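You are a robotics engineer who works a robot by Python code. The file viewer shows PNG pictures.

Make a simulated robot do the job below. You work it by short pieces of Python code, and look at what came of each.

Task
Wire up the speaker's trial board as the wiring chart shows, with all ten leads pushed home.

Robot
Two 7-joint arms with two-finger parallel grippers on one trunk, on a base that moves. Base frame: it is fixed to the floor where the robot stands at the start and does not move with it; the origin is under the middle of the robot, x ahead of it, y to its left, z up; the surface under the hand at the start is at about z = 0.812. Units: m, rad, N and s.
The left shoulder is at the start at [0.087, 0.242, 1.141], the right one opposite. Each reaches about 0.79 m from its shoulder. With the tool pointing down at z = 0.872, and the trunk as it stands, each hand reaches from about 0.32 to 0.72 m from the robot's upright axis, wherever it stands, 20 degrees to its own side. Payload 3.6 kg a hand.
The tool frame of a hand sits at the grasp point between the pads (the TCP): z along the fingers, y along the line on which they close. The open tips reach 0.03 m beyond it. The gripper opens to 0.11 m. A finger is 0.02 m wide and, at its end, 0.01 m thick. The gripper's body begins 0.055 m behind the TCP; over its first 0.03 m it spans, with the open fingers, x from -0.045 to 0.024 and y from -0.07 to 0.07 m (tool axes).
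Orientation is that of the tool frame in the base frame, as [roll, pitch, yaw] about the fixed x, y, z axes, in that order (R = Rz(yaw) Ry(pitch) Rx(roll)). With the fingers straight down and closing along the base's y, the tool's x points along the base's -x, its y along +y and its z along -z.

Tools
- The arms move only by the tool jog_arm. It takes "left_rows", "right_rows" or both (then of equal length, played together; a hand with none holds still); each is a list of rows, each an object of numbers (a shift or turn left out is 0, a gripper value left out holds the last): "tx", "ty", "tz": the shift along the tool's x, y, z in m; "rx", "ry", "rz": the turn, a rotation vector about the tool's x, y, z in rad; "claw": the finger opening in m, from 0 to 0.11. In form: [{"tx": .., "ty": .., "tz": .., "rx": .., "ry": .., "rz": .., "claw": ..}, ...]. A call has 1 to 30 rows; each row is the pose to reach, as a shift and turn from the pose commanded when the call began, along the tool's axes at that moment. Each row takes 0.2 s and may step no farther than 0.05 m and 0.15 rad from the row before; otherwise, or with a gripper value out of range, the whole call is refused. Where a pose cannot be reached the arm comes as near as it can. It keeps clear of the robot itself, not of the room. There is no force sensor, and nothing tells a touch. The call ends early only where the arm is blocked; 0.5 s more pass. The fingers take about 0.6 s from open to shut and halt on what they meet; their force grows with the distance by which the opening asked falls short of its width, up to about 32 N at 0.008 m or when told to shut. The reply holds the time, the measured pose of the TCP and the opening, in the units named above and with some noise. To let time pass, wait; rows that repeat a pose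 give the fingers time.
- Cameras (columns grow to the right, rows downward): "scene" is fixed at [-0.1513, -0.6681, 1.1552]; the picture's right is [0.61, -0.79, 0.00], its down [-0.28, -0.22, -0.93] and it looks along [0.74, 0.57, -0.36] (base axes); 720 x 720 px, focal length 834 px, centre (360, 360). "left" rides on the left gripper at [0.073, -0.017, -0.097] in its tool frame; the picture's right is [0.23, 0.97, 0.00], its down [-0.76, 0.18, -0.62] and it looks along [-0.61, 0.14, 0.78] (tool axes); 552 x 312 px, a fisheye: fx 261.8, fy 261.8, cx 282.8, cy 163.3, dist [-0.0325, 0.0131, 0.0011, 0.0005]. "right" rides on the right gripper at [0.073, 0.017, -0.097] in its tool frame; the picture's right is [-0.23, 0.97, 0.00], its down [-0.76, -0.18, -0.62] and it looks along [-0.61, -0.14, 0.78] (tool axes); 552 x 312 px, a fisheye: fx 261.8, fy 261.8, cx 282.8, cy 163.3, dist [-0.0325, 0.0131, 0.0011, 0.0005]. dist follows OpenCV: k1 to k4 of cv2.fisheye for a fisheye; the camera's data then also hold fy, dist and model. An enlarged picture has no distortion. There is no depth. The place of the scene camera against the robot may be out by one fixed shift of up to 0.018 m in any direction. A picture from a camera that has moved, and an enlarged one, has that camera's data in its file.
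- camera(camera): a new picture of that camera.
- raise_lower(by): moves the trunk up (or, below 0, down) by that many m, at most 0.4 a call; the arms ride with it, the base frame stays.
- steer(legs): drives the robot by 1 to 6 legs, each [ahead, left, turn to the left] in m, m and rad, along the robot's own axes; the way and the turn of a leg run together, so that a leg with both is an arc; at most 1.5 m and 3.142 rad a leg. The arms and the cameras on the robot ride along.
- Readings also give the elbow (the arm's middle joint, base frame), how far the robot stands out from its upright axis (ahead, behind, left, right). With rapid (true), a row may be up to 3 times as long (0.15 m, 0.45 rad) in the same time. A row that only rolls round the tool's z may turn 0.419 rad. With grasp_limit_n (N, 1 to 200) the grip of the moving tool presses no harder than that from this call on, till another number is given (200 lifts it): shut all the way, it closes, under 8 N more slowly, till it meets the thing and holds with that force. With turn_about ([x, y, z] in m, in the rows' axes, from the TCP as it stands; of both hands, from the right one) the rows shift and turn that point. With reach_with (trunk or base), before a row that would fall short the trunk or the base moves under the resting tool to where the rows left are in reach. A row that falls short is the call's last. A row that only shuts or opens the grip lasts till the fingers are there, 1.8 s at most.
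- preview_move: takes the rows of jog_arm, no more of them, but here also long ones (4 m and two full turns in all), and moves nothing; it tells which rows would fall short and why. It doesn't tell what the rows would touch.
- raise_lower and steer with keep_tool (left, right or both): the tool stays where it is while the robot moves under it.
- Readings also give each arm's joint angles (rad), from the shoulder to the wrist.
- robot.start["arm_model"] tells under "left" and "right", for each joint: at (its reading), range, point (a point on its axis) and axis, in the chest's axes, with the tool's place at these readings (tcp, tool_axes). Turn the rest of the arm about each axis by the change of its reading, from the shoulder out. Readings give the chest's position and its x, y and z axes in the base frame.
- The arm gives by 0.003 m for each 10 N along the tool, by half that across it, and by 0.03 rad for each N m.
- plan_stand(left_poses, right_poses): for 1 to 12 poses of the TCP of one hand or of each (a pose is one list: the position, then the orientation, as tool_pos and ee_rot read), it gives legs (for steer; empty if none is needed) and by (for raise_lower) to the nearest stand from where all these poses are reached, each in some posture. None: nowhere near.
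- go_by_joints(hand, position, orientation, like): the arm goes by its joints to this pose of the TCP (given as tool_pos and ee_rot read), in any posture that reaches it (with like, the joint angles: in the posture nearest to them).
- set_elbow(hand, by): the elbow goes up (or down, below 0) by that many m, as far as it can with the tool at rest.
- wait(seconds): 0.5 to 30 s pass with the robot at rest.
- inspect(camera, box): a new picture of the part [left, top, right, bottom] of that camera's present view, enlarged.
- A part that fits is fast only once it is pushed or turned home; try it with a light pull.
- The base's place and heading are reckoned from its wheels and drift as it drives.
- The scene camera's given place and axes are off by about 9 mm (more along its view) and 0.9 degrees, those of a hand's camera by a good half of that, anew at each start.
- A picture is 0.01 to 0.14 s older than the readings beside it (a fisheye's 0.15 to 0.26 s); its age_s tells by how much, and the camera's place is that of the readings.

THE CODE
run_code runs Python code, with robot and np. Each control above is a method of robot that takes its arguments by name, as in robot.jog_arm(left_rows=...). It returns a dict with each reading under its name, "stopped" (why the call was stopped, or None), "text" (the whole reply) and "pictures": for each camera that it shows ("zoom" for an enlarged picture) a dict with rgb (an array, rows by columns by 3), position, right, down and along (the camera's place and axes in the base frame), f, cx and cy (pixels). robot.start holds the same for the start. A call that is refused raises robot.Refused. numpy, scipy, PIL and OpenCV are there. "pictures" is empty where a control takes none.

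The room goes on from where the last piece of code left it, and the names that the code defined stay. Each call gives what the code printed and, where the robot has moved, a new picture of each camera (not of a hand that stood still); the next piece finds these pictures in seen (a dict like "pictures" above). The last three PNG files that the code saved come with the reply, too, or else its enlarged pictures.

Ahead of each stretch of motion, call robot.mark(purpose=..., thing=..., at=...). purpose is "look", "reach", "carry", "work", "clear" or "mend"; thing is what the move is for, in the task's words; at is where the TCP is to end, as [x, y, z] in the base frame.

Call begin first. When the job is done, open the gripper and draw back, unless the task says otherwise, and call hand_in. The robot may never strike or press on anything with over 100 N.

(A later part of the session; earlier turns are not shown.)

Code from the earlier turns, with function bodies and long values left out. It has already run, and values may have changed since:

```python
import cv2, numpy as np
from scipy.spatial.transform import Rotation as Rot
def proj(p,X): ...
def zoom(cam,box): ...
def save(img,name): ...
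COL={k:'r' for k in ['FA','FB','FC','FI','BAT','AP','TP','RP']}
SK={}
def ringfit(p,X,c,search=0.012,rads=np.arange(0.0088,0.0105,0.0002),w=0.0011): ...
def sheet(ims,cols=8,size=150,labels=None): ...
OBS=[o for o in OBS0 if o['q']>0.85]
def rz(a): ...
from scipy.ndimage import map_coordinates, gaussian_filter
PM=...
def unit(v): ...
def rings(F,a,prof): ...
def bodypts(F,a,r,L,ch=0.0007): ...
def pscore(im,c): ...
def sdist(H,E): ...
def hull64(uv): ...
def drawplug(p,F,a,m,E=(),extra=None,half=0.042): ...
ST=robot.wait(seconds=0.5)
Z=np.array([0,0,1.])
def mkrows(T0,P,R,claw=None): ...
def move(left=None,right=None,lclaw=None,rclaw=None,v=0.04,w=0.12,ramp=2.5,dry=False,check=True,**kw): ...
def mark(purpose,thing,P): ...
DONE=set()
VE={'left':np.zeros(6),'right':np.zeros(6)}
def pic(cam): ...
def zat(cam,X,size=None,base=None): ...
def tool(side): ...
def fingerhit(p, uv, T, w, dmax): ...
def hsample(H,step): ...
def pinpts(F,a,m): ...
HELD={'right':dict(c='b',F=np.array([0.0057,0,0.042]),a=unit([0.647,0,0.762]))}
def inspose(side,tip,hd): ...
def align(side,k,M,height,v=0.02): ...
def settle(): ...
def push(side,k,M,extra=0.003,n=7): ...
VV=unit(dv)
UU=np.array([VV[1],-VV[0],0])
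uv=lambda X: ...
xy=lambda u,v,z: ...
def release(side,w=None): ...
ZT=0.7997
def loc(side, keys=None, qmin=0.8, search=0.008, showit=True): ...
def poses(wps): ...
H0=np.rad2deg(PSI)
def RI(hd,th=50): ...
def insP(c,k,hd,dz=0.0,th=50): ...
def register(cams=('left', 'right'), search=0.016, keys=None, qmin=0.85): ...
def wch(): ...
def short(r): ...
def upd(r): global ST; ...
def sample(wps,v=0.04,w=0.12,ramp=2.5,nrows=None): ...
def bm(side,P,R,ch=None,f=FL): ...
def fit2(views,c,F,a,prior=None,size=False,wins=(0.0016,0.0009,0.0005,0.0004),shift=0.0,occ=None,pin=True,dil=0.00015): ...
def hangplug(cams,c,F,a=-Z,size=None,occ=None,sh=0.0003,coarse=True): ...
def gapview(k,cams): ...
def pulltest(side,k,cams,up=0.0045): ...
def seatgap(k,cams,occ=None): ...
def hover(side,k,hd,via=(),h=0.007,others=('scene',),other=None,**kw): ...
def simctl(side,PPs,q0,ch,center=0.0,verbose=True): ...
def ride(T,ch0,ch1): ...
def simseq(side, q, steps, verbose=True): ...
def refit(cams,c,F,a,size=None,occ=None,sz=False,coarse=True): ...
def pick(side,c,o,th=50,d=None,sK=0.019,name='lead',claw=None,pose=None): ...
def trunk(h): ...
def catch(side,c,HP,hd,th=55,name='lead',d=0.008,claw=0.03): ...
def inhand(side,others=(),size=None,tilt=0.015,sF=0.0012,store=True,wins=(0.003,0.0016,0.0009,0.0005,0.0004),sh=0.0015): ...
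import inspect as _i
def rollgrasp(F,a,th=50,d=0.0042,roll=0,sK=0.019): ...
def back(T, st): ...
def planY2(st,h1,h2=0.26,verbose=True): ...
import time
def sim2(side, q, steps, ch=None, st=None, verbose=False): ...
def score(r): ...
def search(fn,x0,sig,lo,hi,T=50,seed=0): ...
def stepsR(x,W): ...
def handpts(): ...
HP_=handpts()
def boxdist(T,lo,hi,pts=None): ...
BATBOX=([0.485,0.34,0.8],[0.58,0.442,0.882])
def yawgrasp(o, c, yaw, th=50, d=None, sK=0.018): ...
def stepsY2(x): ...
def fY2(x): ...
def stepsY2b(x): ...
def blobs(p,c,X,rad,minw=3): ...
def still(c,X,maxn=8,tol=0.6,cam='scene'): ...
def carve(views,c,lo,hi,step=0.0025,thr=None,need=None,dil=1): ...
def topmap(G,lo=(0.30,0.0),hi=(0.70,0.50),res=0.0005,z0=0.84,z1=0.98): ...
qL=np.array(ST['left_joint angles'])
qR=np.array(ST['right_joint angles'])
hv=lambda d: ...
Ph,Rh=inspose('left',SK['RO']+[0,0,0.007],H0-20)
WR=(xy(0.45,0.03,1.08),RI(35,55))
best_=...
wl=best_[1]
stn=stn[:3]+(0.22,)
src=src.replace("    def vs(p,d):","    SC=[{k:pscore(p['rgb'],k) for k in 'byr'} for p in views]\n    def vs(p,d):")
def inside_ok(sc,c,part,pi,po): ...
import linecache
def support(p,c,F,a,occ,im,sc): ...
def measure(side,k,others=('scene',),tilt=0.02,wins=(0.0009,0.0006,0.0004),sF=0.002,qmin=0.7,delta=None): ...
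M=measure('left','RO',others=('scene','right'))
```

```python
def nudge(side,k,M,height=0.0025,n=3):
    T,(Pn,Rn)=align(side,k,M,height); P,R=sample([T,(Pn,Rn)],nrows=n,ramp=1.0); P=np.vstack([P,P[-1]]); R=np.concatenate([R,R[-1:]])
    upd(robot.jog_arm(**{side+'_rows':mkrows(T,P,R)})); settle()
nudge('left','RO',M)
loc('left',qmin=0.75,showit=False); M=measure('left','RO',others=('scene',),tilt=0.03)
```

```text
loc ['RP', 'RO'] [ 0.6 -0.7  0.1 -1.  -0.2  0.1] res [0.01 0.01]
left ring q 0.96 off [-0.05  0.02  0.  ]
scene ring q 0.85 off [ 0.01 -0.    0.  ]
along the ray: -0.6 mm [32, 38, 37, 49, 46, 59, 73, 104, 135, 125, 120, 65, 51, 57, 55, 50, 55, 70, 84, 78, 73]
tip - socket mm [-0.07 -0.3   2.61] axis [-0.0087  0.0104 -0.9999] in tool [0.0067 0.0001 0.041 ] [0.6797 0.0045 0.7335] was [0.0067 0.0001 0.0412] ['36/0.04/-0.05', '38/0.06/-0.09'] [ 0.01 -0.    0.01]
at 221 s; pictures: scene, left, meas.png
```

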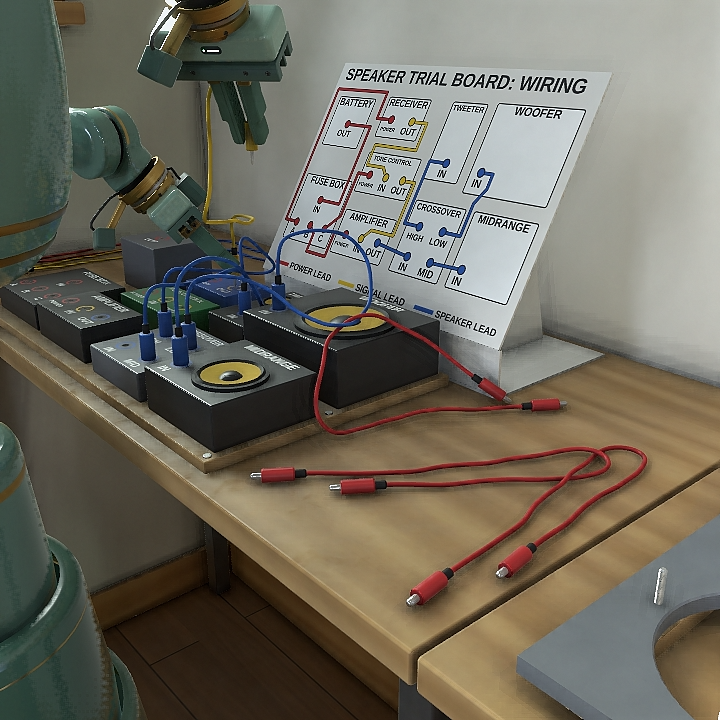

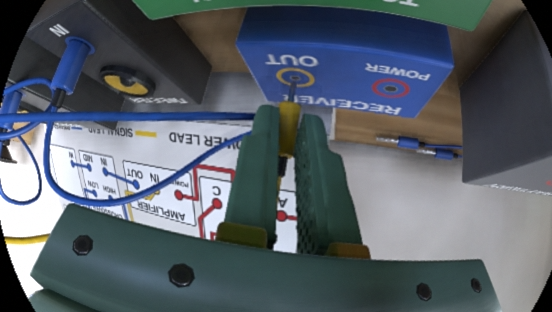

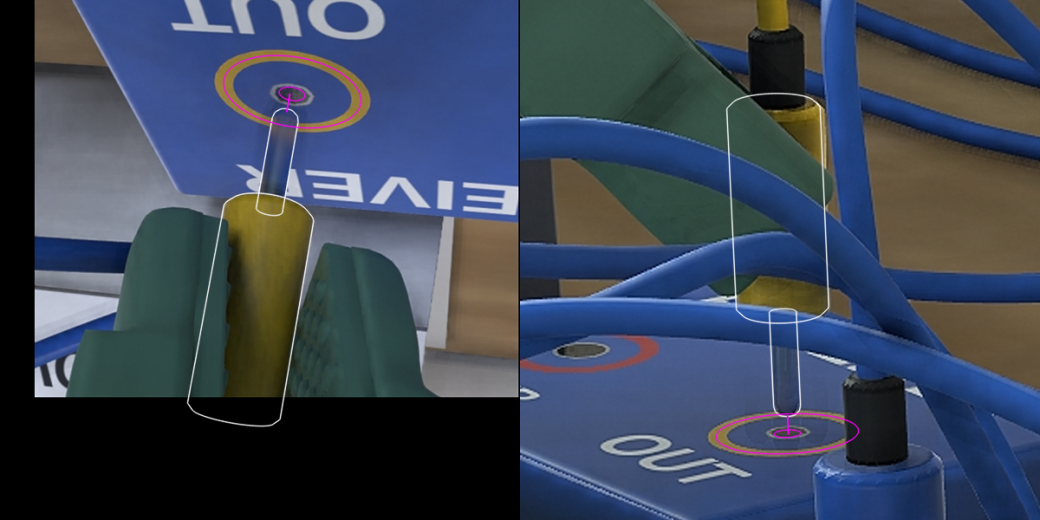

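```python
r=push('left','RO',M,extra=0.005,n=5)
settle()
v=gapview('RO',['left','scene','right'])
ims=seatgap('RO',['scene'],occ=[(tool('left'),0.0115)])
save(sheet(v+ims,len(v)+len(ims),400),'seat.png')
```

```text
asked [ -0.3524   0.8124 -21.9017] reading moved [ -0.8   2.7 -17.8] grip 0.0106
RO scene F - socket [ 0.05 -0.05  0.14] ['12/0.02/0.03']
at 223 s; pictures: scene, left, seat.png
```

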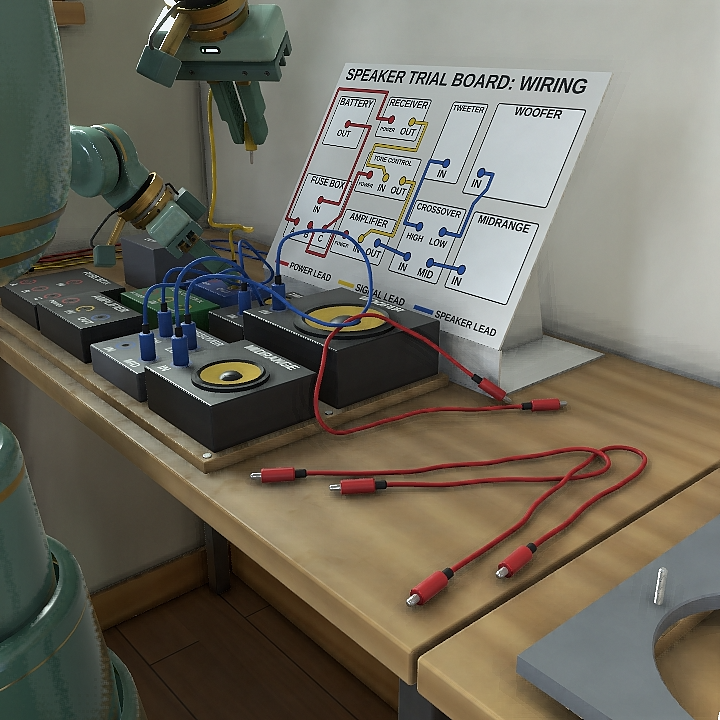

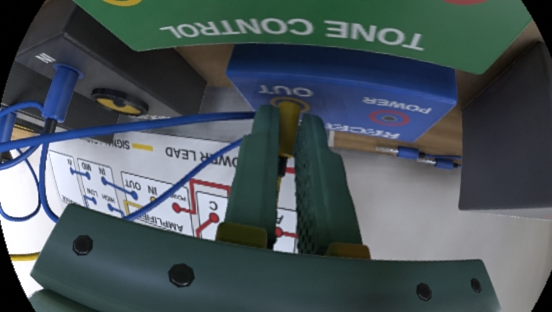

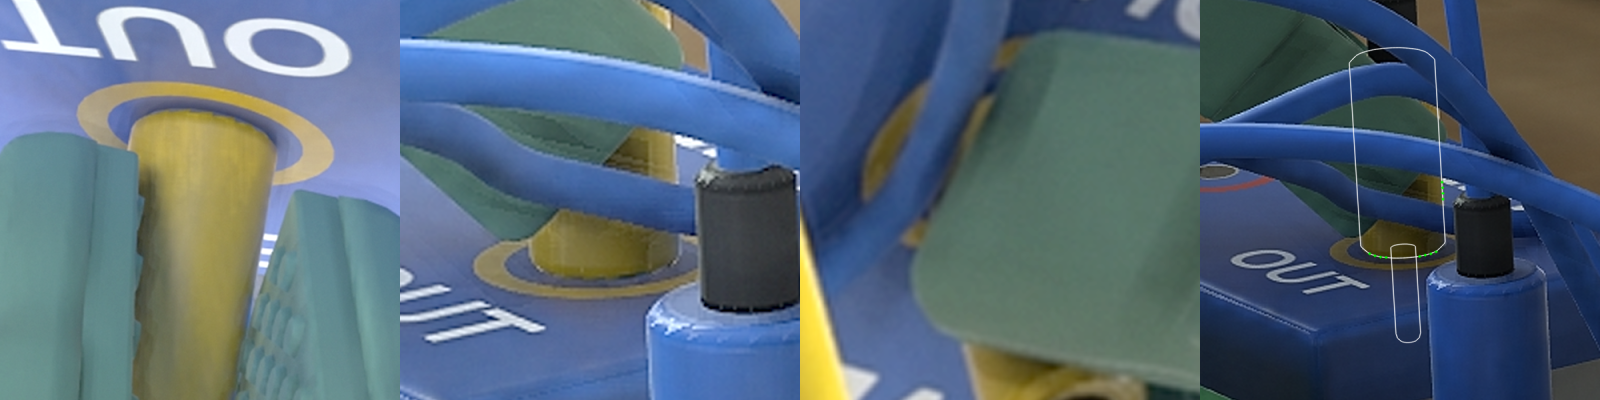

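```python
o_=inhand('left',store=False,tilt=0.03)
pulltest('left','RO',['left','scene'],up=0.0056)
ims=seatgap('RO',['scene'],occ=[(tool('left'),0.0115)])
```

```text
in tool [0.0087 0.0006 0.0414] [0.6784 0.006  0.7347] was [0.0067 0.0001 0.041 ] [0.6797 0.0045 0.7335] ['13/0.08/0.00'] []
reading moved [ 0.3 -0.2  0.3]
RO scene F - socket [ 0.09 -0.09  0.23] ['11/0.04/0.06']
at 224 s; pictures: scene, fit.png, seat.png
```

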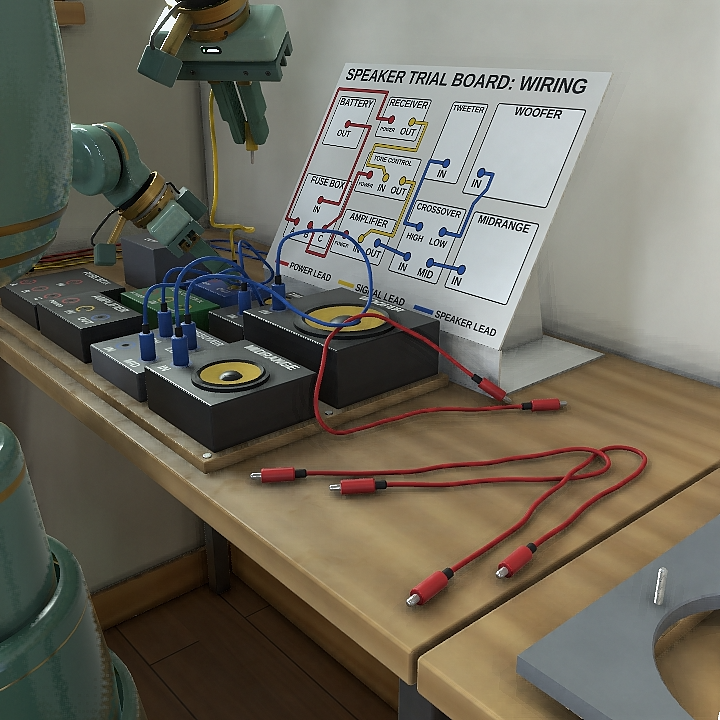

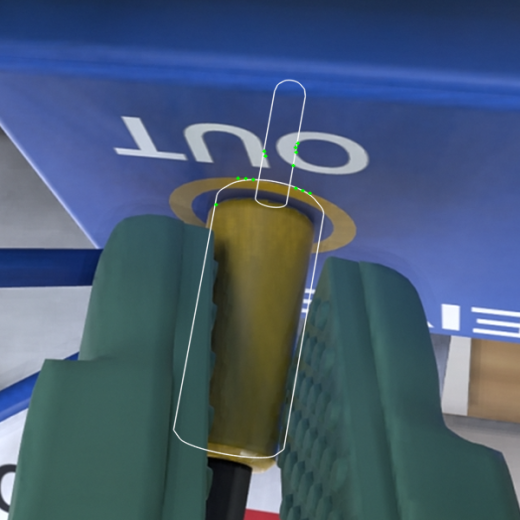

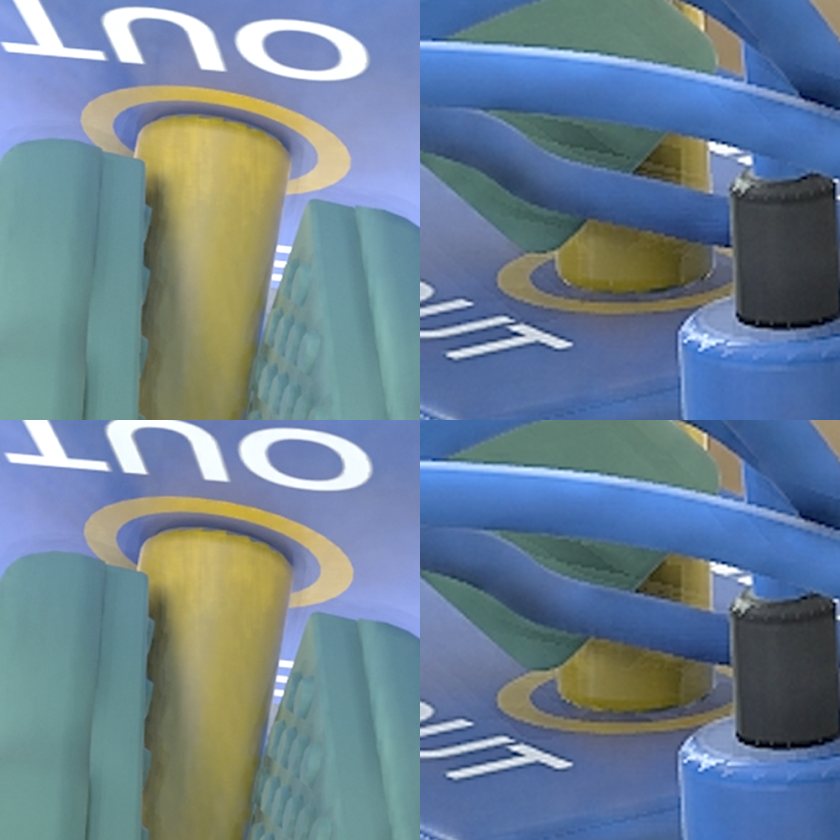

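```python
DONE.add('RO')
qL=np.array(ST['left_joint angles']); qR=np.array(ST['right_joint angles']); TL=tool('left')
WL=(xy(0.49,0.41,0.99),RI(-50))
wl=[(TL[0]-0.04*TL[1][:,2],TL[1]),(xy(0.48,0.32,0.96),RI(-35)),WL]
r=sim2('left',qL,[('go',wl)],verbose=True); print(min(boxdist(T,*BATBOX,pts=np.vstack([HP_,[[0.01,y,0.03] for y in(-0.025,0.025)]])) for T in poses([TL]+wl)))
for hd in(10,15,20,30):
    Ph,Rh=inspose('right',SK['TI']+[0,0,0.007],H0+hd)
    r=sim2('right',qR,[('go',[(xy(0.40,0.20,1.0),Rh),(Ph+[0,0,0.03],Rh),(Ph-[0,0,0.025],Rh)])],verbose=True)
```

```text
go     err 0.0001 mg 0.59 cl 0.066 q2 1.29 [ 0.69  1.29 -1.22  1.71  2.02 -0.62 -0.79] tcp [0.49 0.41 0.99] elb [0.17 0.57 1.28]
0.026759594022976597
  go     err 0.0000 mg 0.02 cl 9.000 q2 0.48 [ 0.77 -0.38 -1.83  0.93  0.65 -1.44  2.09] tcp [0.438 0.232 0.877] elb [ 0.33 -0.05  1.15]
  go     err 0.0000 mg 0.03 cl 9.000 q2 0.48 [ 0.89 -0.38 -2.02  0.99  0.78 -1.35  2.12] tcp [0.439 0.231 0.877] elb [ 0.35 -0.05  1.17]
  go     err 0.0000 mg 0.05 cl 9.000 q2 0.48 [ 0.94 -0.35 -2.07  1.04  0.79 -1.29  2.08] tcp [0.439 0.23  0.877] elb [ 0.36 -0.06  1.18]
  go     err 0.0000 mg 0.11 cl 9.000 q2 0.48 [ 0.97 -0.29 -2.07  1.12  0.73 -1.18  1.92] tcp [0.44  0.227 0.877] elb [ 0.37 -0.08  1.18]
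at 224 s; pictures: none, as the robot has not moved
```

```python
mark('clear','yellow lead, receiver OUT end',WL[0])
release('left'); VE['left']*=0; VE['right']*=0
TL=tool('left'); wl[0]=(TL[0]-0.04*TL[1][:,2],TL[1])
r=move(left=wl,v=0.035)
settle(); register(['left','right'])
ims=seatgap('RO',['scene'])
z=zoom('scene',[140,170,320,350]); save(np.hstack([cv2.resize(ims[0],(720,720)),z['rgb']]),'z1.png')
```

```text
left grip 0.0213
left P [0.564  0.3017 0.9903] z [ 0.306  -0.565  -0.7662] grip 0.0213 q [0.681, 1.285, -1.208, 1.724, 1.998, -0.616, -0.763] elb [0.2796, 0.5309, 1.2753]
   err mm [0.611  0.3432 0.2829] rot mrad [-0.5106  1.4697  5.5849]
stand [0.0009 0.0038 0.0081] rings 11 cost 1.5 {'left': array([ 0.2,  0.1, -0.4, -1.5, -2. ,  1. ]), 'right': array([-0.4, -0.2, -0.2,  0.8, -0.4,  0.2])}
RO scene F - socket [ 0.13 -0.12 -0.01] ['34/0.05/-0.13']
at 227 s; pictures: scene, left, rings.png, z1.png
```

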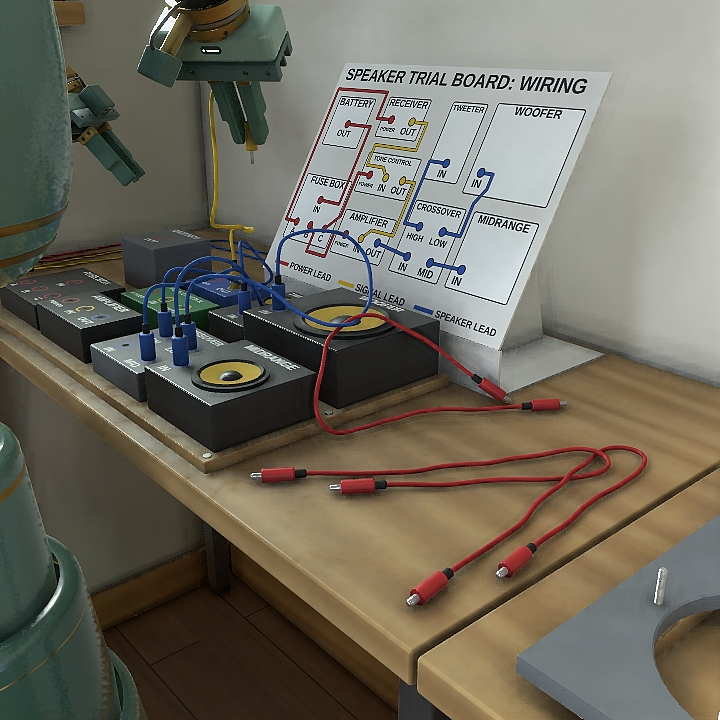

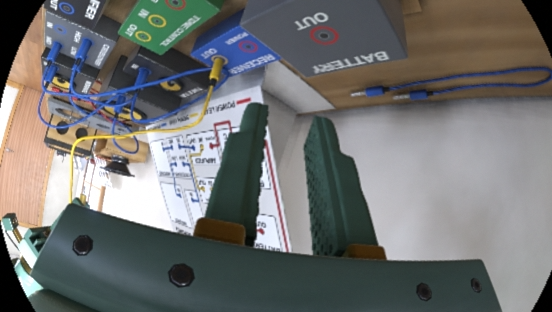

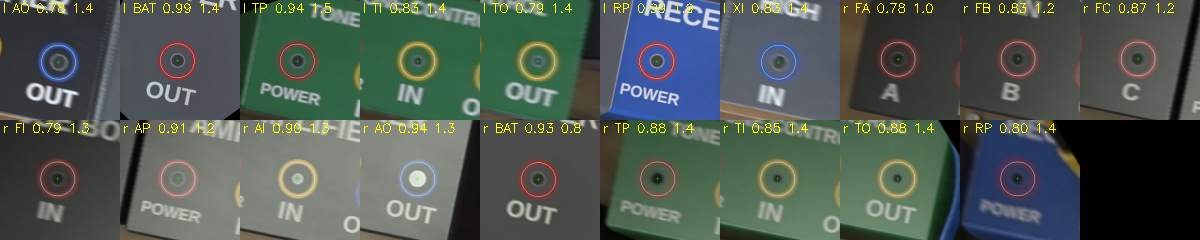

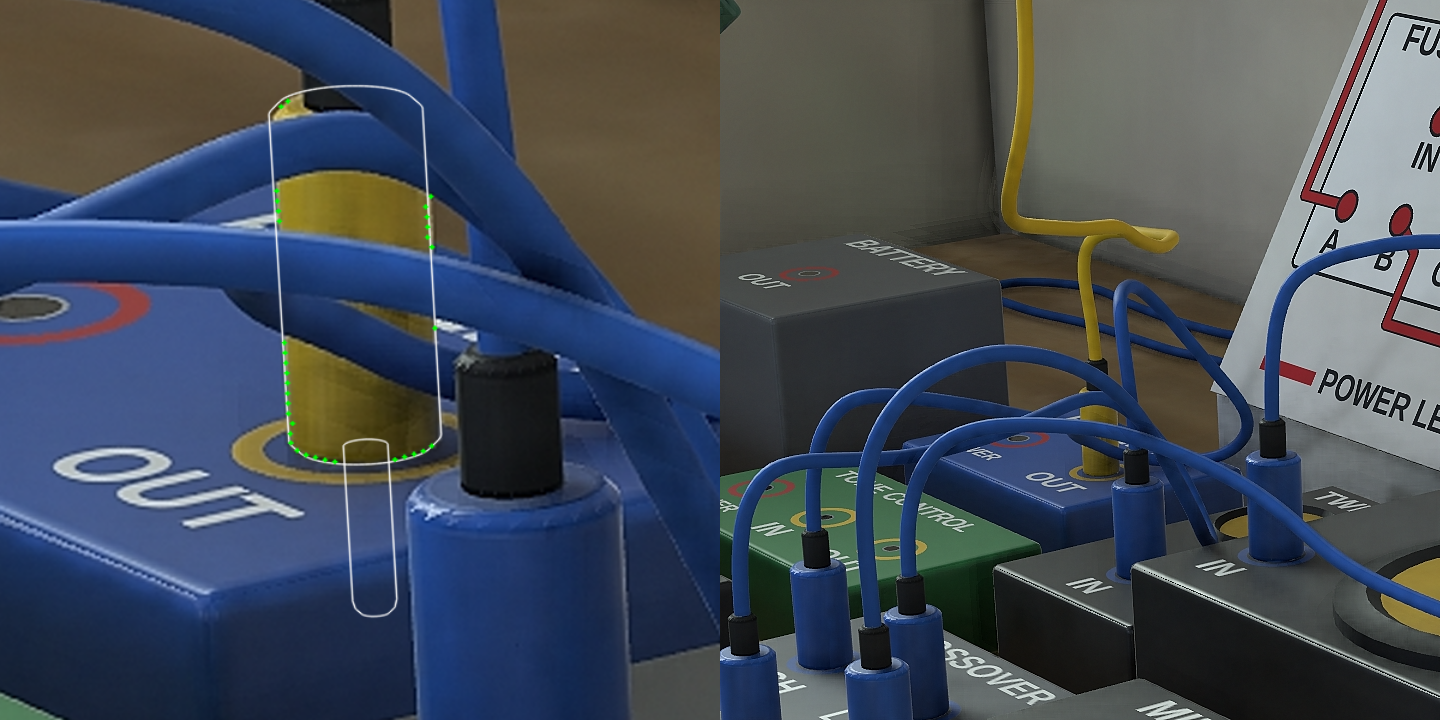

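```python
def hover(side,k,hd,via=(),h=0.006,others=('scene',),other=None,up=0.025,**kw):
    Ph,Rh=inspose(side,SK[k]+[0,0,h],H0+hd); mark('carry',HELD[side].get('name','lead'),Ph)
    W={side:list(via)+([(Ph+[0,0,up],Rh)] if up else [])+[(Ph,Rh)]}
    if other: W['left' if side=='right' else 'right']=other
    for s in W:
        r=sim2(s,ST[s+'_joint angles'],[('go',W[s])],verbose=True)
        if r['err']>0.002 or r['cl']<0.025: print('not simulated well'); return None
    r=move(**W,**{'v':0.035,'ramp':(2.5,4),**kw})
    if not r: return None
    settle(); OBS.extend(loc(side,showit=False))
    for c in others:
        if c!='scene': OBS.extend(loc(c,showit=False))
    return measure(side,k,others=others,tilt=0.03)
VE['right']*=0
M=hover('right','TI',25,via=[(xy(0.38,0.14,1.03),RI(30,56)),(xy(0.40,0.215,0.96),RI(25,56))],others=('scene','left'))
```

```text
go     err 0.0000 mg 0.11 cl 9.000 q2 0.48 [ 1.01 -0.3  -2.04  1.19  0.81 -1.31  2.03] tcp [0.44  0.229 0.901] elb [ 0.38 -0.07  1.19]
rows 13 PREVIEW: right hand would fall short: row 4, 5, 6, 7, 8, 9 (row 4: the arm would meet the robot's body; short by 0.011 m and 0.0 rad; another posture of the arm reaches the last pose; with reach_with the robot looks for a place from which the rows are in reach)
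at 227 s; pictures: scene
```

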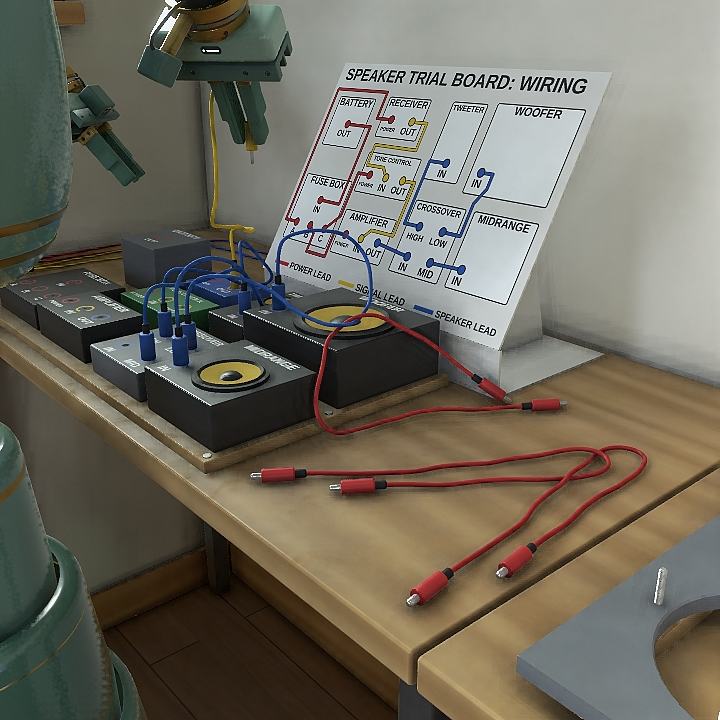

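```python
def prev(side,wps,T0=None):
    T0=T0 or tool(side); P,R=sample([T0]+list(wps),nrows=28,ramp=0.5); return robot.preview_move(**{side+'_rows':mkrows(T0,P,R)})['text'][:170]
for hd in(25,35):
  Ph,Rh=inspose('right',SK['TI']+[0,0,0.006],H0+hd)
  for u1,u2 in[(0.40,0.415),(0.42,0.425),(0.44,0.44)]:
    print(hd,u1,u2,prev('right',[(xy(u1,0.14,1.03),RI(35,56)),(xy(u2,0.215,0.96),Rh),(Ph+[0,0,0.025],Rh),(Ph-[0,0,0.026],Rh)]))
```

```text
25 0.4 0.415 every row is in reach
25 0.42 0.425 every row is in reach
25 0.44 0.44 every row is in reach
35 0.4 0.415 every row is in reach
35 0.42 0.425 every row is in reach
35 0.44 0.44 every row is in reach
at 227 s; pictures: scene
```

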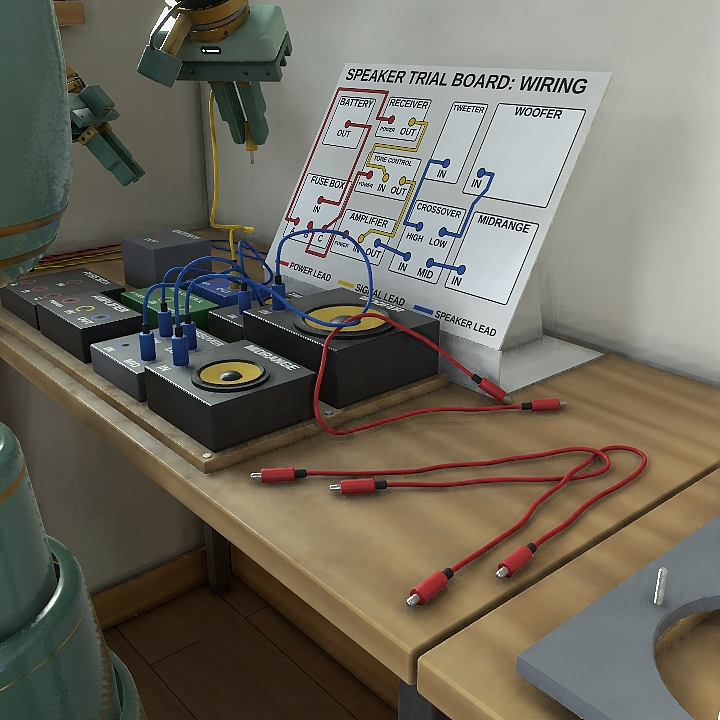

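```python
M=hover('right','TI',25,via=[(xy(0.41,0.14,1.03),RI(35,56)),(xy(0.418,0.215,0.96),RI(25,56))],others=('scene','left'))
```

```text
go     err 0.0000 mg 0.11 cl 9.000 q2 0.48 [ 1.   -0.29 -2.02  1.19  0.8  -1.32  2.02] tcp [0.44  0.229 0.901] elb [ 0.38 -0.07  1.19]
right P [0.478  0.1338 0.8997] z [ 0.5515  0.1258 -0.8246] grip 0.0104 q [0.965, -0.278, -1.986, 1.19, 0.761, -1.342, 2.0] elb [0.3541, -0.1468, 1.1774]
   err mm [ 1.0568 -0.2159 -0.9833] rot mrad [ 0.3    -8.9486 -4.1078]
loc ['FI', 'AP', 'TI', 'TO'] [ 0.   0.7 -0.3 -0.9  0.3  0.5] res [0.01 0.01 0.01 0.01]
loc ['BAT', 'TP', 'RP', 'XI'] [ 0.1 -0.1 -0.3 -1.3 -2.9  1.6] res [0.08 0.02 0.1  0.04]
right ring q 0.95 off [-0.01 -0.01  0.  ]
scene ring q 0.50 off [-0.13  0.15  0.  ]
left ring q 0.70 off [-0.03 -0.    0.  ]
along the ray: -0.2 mm [93, 82, 81, 75, 73, 78, 92, 123, 184, 248, 246, 213, 202, 182, 147, 136, 128, 113, 90, 77, 89]
tip - socket mm [1.16 0.01 5.13] axis [ 0.0022 -0.0016 -1.    ] in tool [ 0.0081 -0.0001  0.0384] [0.564  0.0005 0.8258] was [0.0079 0.0001 0.0386] ['55/0.03/-0.03', '44/0.04/-0.11', '27/0.10/-0.04'] [-0.04  0.01 -0.04  0.1  -0.02  0.02]
at 231 s; pictures: scene, right, meas.png
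```

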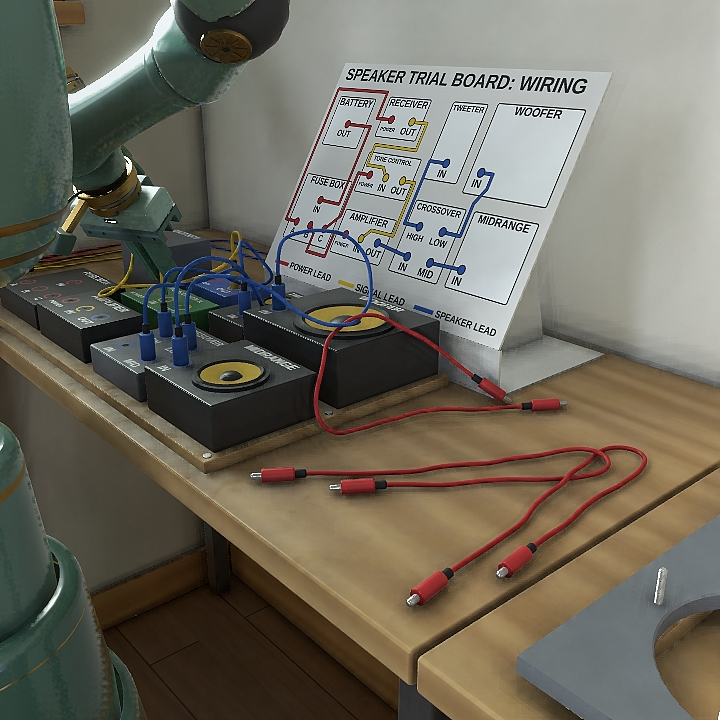

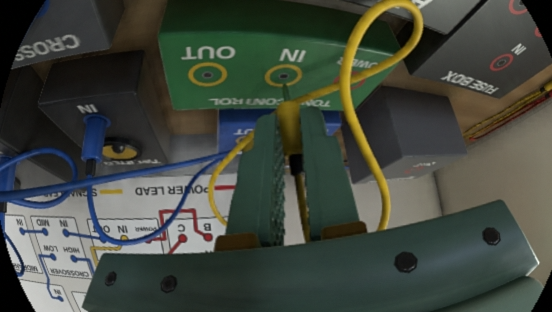

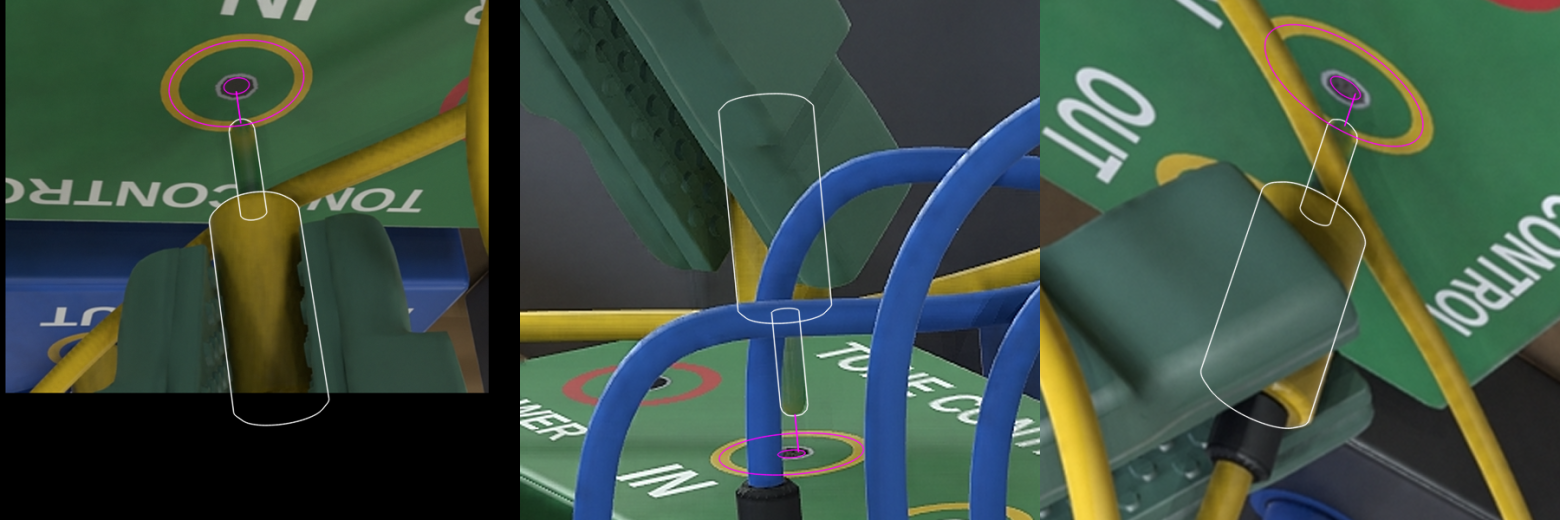

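```python
Xc=SK['TI']+[0,0,0.02]
zl=zat('left',Xc,150); zr=zat('right',Xc,260); zs=zat('scene',Xc,180)
save(np.hstack([cv2.resize(z['rgb'],(640,640)) for z in(zl,zr,zs)]),'z1.png')
zl2=zat('left',Xc,92); zr2=zat('right',Xc,130)
G_=carve([zl2,zr2],'y',(0.42,0.20,0.846),(0.50,0.29,0.885),step=0.001,dil=0,thr=0.2)
c0=uv(SK['TI']); rr=np.hypot(G_[:,0]-c0[0],G_[:,1]-c0[1]); 
save(topmap(G_,lo=(0.41,0.17),hi=(0.51,0.30),res=0.00015,z0=0.84,z1=0.90),'top.png')
```

```text
at 231 s; pictures: z1.png, top.png
```

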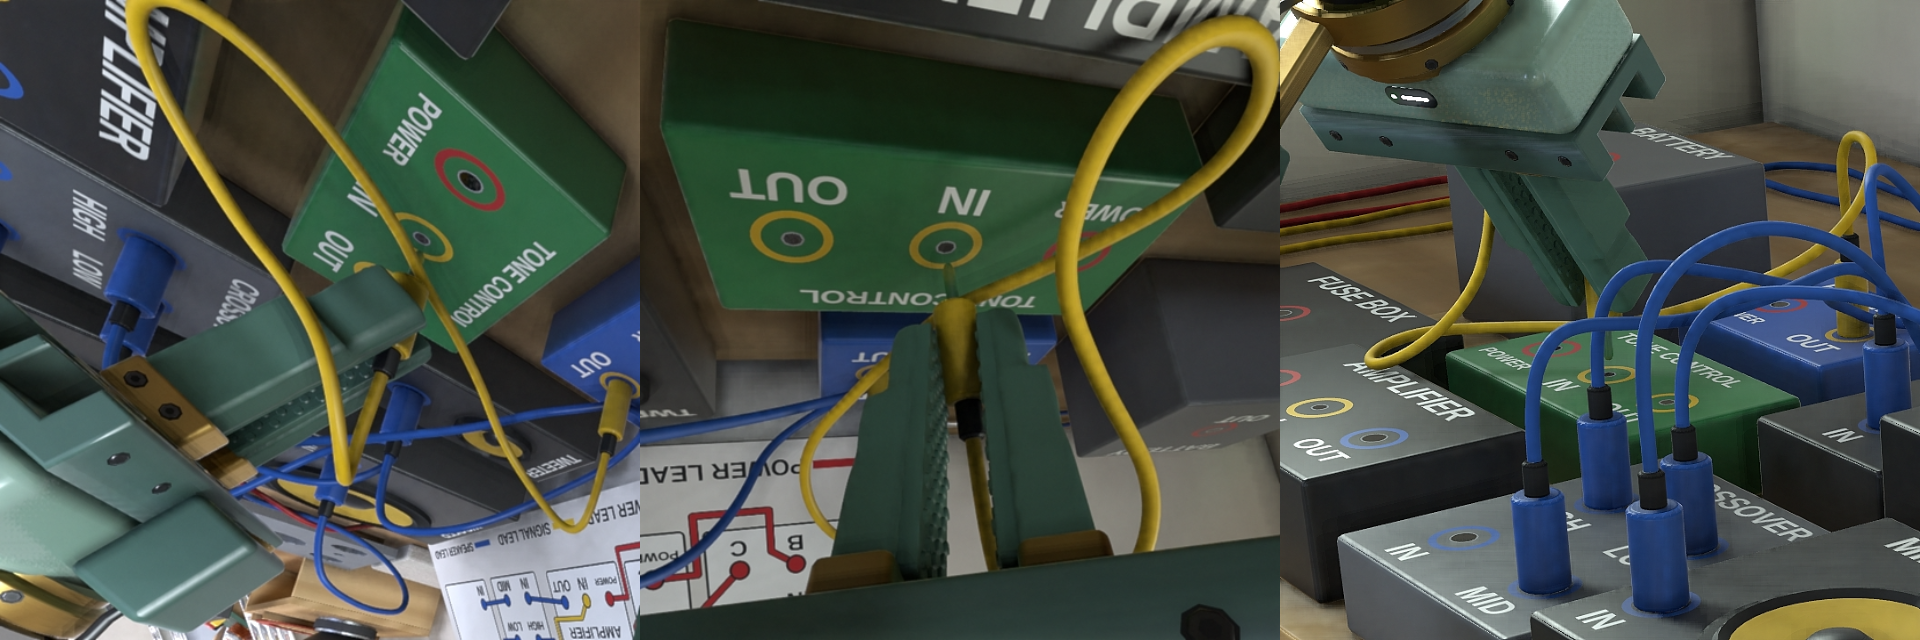

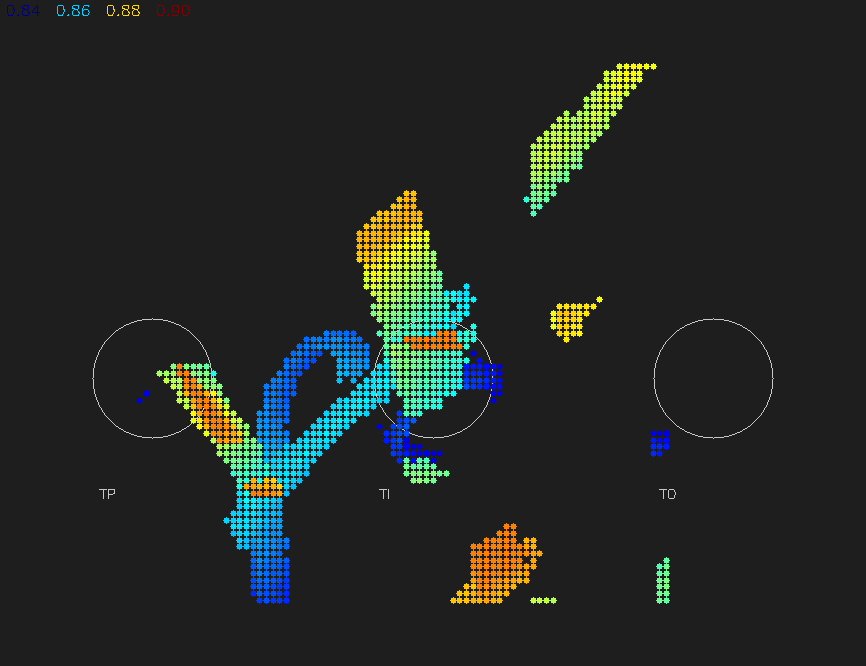

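```python
nudge('right','TI',M,height=0.0015,n=2)
loc('right',qmin=0.75,showit=False); M=measure('right','TI',others=('scene','left'),tilt=0.03)
```

```text
loc ['FI', 'AP', 'TI', 'TO'] [ 0.3 -0.6 -1.5 -0.6 -0.3 -1.1] res [0.01 0.01 0.02 0.01]
right ring q 0.95 off [-0.    0.02  0.  ]
scene ring q 0.48 off [-0.13  0.16  0.  ]
left ring q 0.70 off [-0.    0.14  0.  ]
along the ray: -0.8 mm [49, 65, 75, 94, 82, 75, 98, 185, 241, 199, 145, 133, 147, 139, 156, 199, 218, 195, 133, 109, 105]
tip - socket mm [-0.38  0.35  2.19] axis [-0.0135  0.0031 -0.9999] in tool [ 0.0078 -0.0001  0.0388] [0.5722 0.001  0.8201] was [ 0.0081 -0.0001  0.0384] ['51/0.04/-0.02', '30/0.03/-0.06', '30/0.11/0.01'] [-0.04  0.01 -0.04  0.14 -0.02  0.06]
at 232 s; pictures: scene, right, meas.png
```

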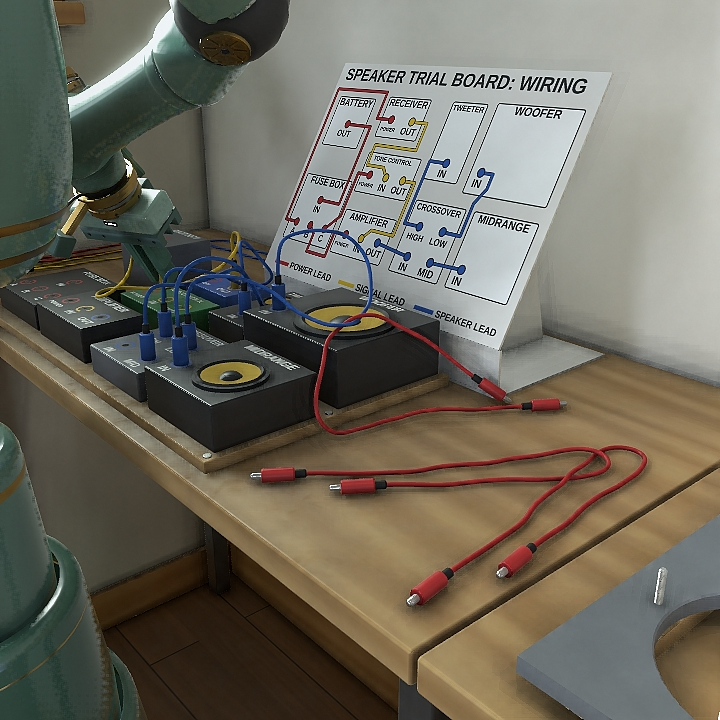

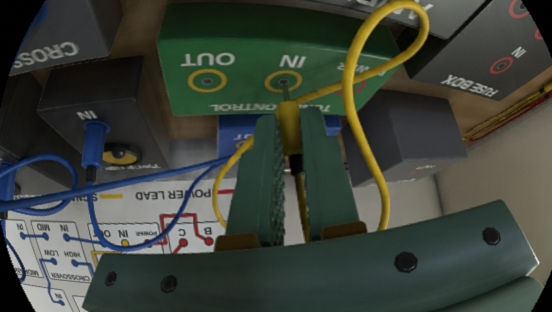

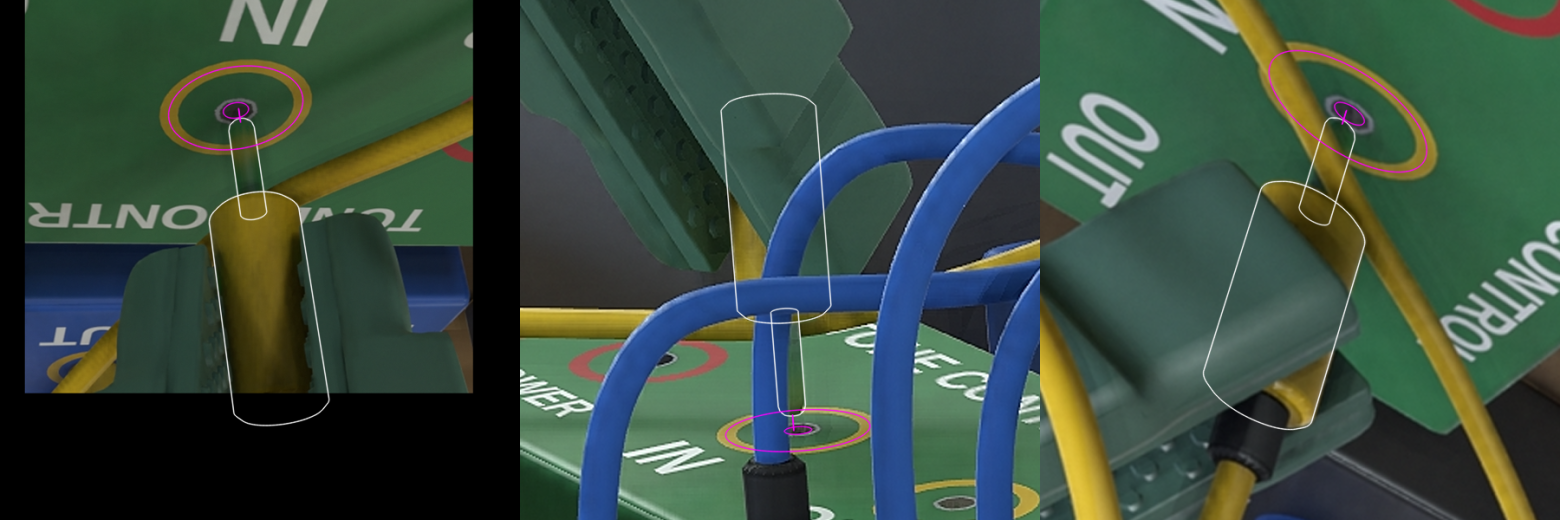

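```python
Rw=np.stack([UU,VV,Z])
BOXES=[([0.485,0.34,0.8],[0.58,0.442,0.882]),([0.318,0.311,0.8],[0.437,0.447,0.846]),([0.318,0.165,0.8],[0.402,0.302,0.854]),([0.425,0.168,0.8],[0.49,0.302,0.844]),([0.522,0.20,0.8],[0.588,0.305,0.842]),
       ([0.315,0.035,0.8],[0.43,0.142,0.844]),([0.465,0.08,0.8],[0.58,0.145,0.848]),([0.46,-0.09,0.8],[0.59,0.06,0.874]),([0.318,-0.09,0.8],[0.44,0.02,0.858]),([0.30,-0.10,0.7],[0.60,0.455,0.812]),([0.283,-0.39,0.7],[0.82,0.725,ZT])]
def skew(v): 
    S=np.zeros(v.shape[:-1]+(3,3)); S[...,0,1]=-v[...,2];S[...,0,2]=v[...,1];S[...,1,0]=v[...,2];S[...,1,2]=-v[...,0];S[...,2,0]=-v[...,1];S[...,2,1]=v[...,0]; return S
def sdbox(X,lo,hi):
    lo=np.array(lo);hi=np.array(hi); d=np.maximum(lo-X,X-hi); sg=np.where(X>(lo+hi)/2,1.,-1.); o=np.maximum(d,0); n=np.linalg.norm(o,axis=1); ins=n<1e-9
    N=np.where(ins[:,None],np.eye(3)[d.argmax(1)],o/np.maximum(n,1e-9)[:,None])*sg; return np.where(ins,d.max(1),n),N
HANDB=[([-0.01,0.004,-0.055],[0.01,0.018,0.03]),([-0.01,-0.018,-0.055],[0.01,-0.004,0.03]),([-0.045,-0.07,-0.125],[0.024,0.07,-0.055]),([-0.045,-0.045,-0.25],[0.045,0.045,-0.125]),([0.05,-0.035,-0.13],[0.095,0.035,-0.09])]
class Rod:
    # table frame; segment frames have z along the cable, from end A to end B; stiffness in units of the cable's weight per metre
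    def __init__(s,N=38,L=0.475,lg=0.07,cb=0.8,mp=0.35,rad=0.002):
        s.N=N; s.l=L/N; s.B=lg**3; s.cb=cb; s.mp=mp; s.rad=rad; s.plugs=[]; s.hands=[]; s.B_=None; s.mu=1.0
    def copy(s):
        import copy; return copy.deepcopy(s)
    def nodes(s): return s.A[0]+np.vstack([np.zeros(3),np.cumsum(s.R[:,:,2]*s.l,0)])
    def contacts(s,X):
        out=[]
        for lo,hi in BOXES: out.append(sdbox(X,lo,hi)+(1,))
        n=unit([-0.261,0,0.141]); d=(X-[0.61,0,0.855])@n; d=np.where((X[:,1]<0.25)&(X[:,1]>-0.18)&(d>-0.03),np.where(X[:,2]>0.855,d,0.61-X[:,0]),1); out.append((d,np.where(X[:,2:]>0.855,n,[-1.,0,0]),1))
        for p,r,hgt in s.plugs:
            q=X-p; q[:,2]-=np.clip(q[:,2],0,hgt); n=np.linalg.norm(q,axis=1); out.append((n-r,q/np.maximum(n,1e-9)[:,None],0))
        for P,R in s.hands:
            Y=(X-P)@R
            for lo,hi in HANDB: d,n=sdbox(Y,lo,hi); out.append((d,n@R.T,0))
        return out
    def step(s,it=4,damp=1.0):
        N,l=s.N,s.l; X0=s.nodes(); K=s.B/l*np.array([1,1,s.cb]); tri_=np.tril(np.ones((N+1,N)),-1)
        for _ in range(it):
            X=s.nodes(); t=s.R[:,:,2]; J=(tri_[:,None,:,None]*(-skew(t)*l).transpose(1,0,2)[None]).reshape(N+1,3,3*N)
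            Rs=np.concatenate([s.A[1][None],s.R]+([s.B_[1][None]] if s.B_ else [])); n=len(Rs)-1; w=Rot.from_matrix(np.swapaxes(Rs[:-1],1,2)@Rs[1:]).as_rotvec()
            W=skew(w); D=(np.eye(3)-W/2+W@W/12)@np.swapaxes(Rs[:-1],1,2); E=np.zeros((n,3,N,3)); i=np.arange(min(n,N)); E[i,:,i,:]=D[i]; i=np.arange(1,n); E[i,:,i-1,:]=-D[i]; E=E.reshape(3*n,3*N); Kk=np.tile(K,n)
            H=E.T@(Kk[:,None]*E); g=E.T@(Kk*w.ravel()); Fg=np.zeros((N+1,3)); Fg[:,2]=l; 
            Cn=np.repeat(np.eye(3)[None]*(0.25*damp),N+1,0); Fg+=np.einsum('nij,nj->ni',Cn,X-X0)
            if s.B_: Cn[-1]+=np.eye(3)*3000; Fg[-1]+=3000*(X[-1]-s.B_[0])
            else: Fg[-1,2]+=s.mp; H[-3:,-3:]+=np.eye(3)*s.mp*0.03; g[-3:]+=np.cross(t[-1]*0.025,[0,0,s.mp]); H+=np.eye(3*N)*s.mp*l
            for d,nn,fr in s.contacts(X):
                k=np.where(d<s.rad)[0]; k=k[(k>1)&((k<N-1)|(s.B_ is None))]
                for j in k:
                    pen=s.rad-d[j]; Cn[j]+=60*np.outer(nn[j],nn[j]); Fg[j]-=60*min(pen,0.004)*nn[j]
                    if fr: Pt=np.eye(3)-np.outer(nn[j],nn[j]); sl=Pt@(X[j]-X0[j]); c=s.mu*60*min(pen,0.002)/max(np.linalg.norm(sl),0.0005); Cn[j]+=c*Pt; Fg[j]+=c*sl
            Jf=J.reshape(-1,3*N); H+=Jf.T@(Cn@J).reshape(-1,3*N)+np.eye(3*N)*s.B/l*0.05; g+=Jf.T@Fg.ravel()
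            dd=X[:,None]-X[None]; dn=np.linalg.norm(dd,axis=2); ii,jj=np.where(np.triu(dn<0.0105,4))
            for a,b in zip(ii,jj): nn=dd[a,b]/dn[a,b]; row=nn@(J[a]-J[b]); H+=30*np.outer(row,row); g-=30*(0.0105-dn[a,b])*row
            x=-np.linalg.solve(H,g).reshape(N,3); m=np.abs(x).max(); x*=min(1,0.25/max(m,1e-9)); s.R=Rot.from_rotvec(x).as_matrix()@s.R
def plugend(T,h,end):
    # the cable's root on a held plug: end A points along the cable, end B against it
    P,R=Rw@T[0],Rw@T[1]; a=R@h['a']; F=P+R@h['F']; y=unit(R[:,1]-(R[:,1]@a)*a); z=-a if end=='A' else a; return F-a*0.038,np.stack([np.cross(y,z),y,z],1)
def tuv(T): return Rw@T[0],Rw@T[1]
def hangrod(T,h,lean=0,**kw):
    r=Rod(**kw); r.A=plugend(T,h,'A'); hd=unit(Rw@T[1][:,2]*[1,1,0]); ax=np.cross([0,0,1],rz(np.deg2rad(lean))@hd); an=np.clip(np.arange(r.N)+0.5,0,9)/9*np.pi
    r.R=Rot.from_rotvec(an[:,None]*ax).as_matrix()@r.A[1]; r.hands=[tuv(T)]
    for i in range(25): r.step()
    return r
hA=dict(F=np.array([0.0064,0,0.0412]),a=unit([0.643,0,0.766])); TA0=(xy(0.53,0.25,1.442),RI(-55))
for lg in(0.04,0.05,0.06,0.07):
    for mp in(0.15,0.4,1.0):
        t0=time.time(); r=hangrod(TA0,hA,lean=-27,lg=lg,mp=mp); X=r.nodes(); print(lg,mp,np.round(X[-1]+0.038*r.R[-1][:,2],3),'top %.3f'%X[:,2].max(),'%.2fs'%(time.time()-t0))
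print('seen 0.549 0.184 1.020')
```

```text
0.04 0.15 [0.545 0.215 0.941] top 1.444 0.52s
0.04 0.4 [0.544 0.219 0.936] top 1.444 0.52s
0.04 1.0 [0.544 0.224 0.934] top 1.444 0.51s
0.05 0.15 [0.546 0.206 0.946] top 1.444 0.52s
0.05 0.4 [0.545 0.211 0.942] top 1.444 0.51s
0.05 1.0 [0.544 0.218 0.937] top 1.444 0.51s
0.06 0.15 [0.548 0.196 0.956] top 1.448 0.51s
0.06 0.4 [0.547 0.203 0.95 ] top 1.445 0.51s
0.06 1.0 [0.545 0.211 0.942] top 1.444 0.51s
0.07 0.15 [0.549 0.185 0.966] top 1.451 0.52s
0.07 0.4 [0.548 0.194 0.958] top 1.449 0.53s
0.07 1.0 [0.546 0.204 0.949] top 1.445 0.53s
seen 0.549 0.184 1.020
at 232 s; pictures: none, as the robot has not moved
```

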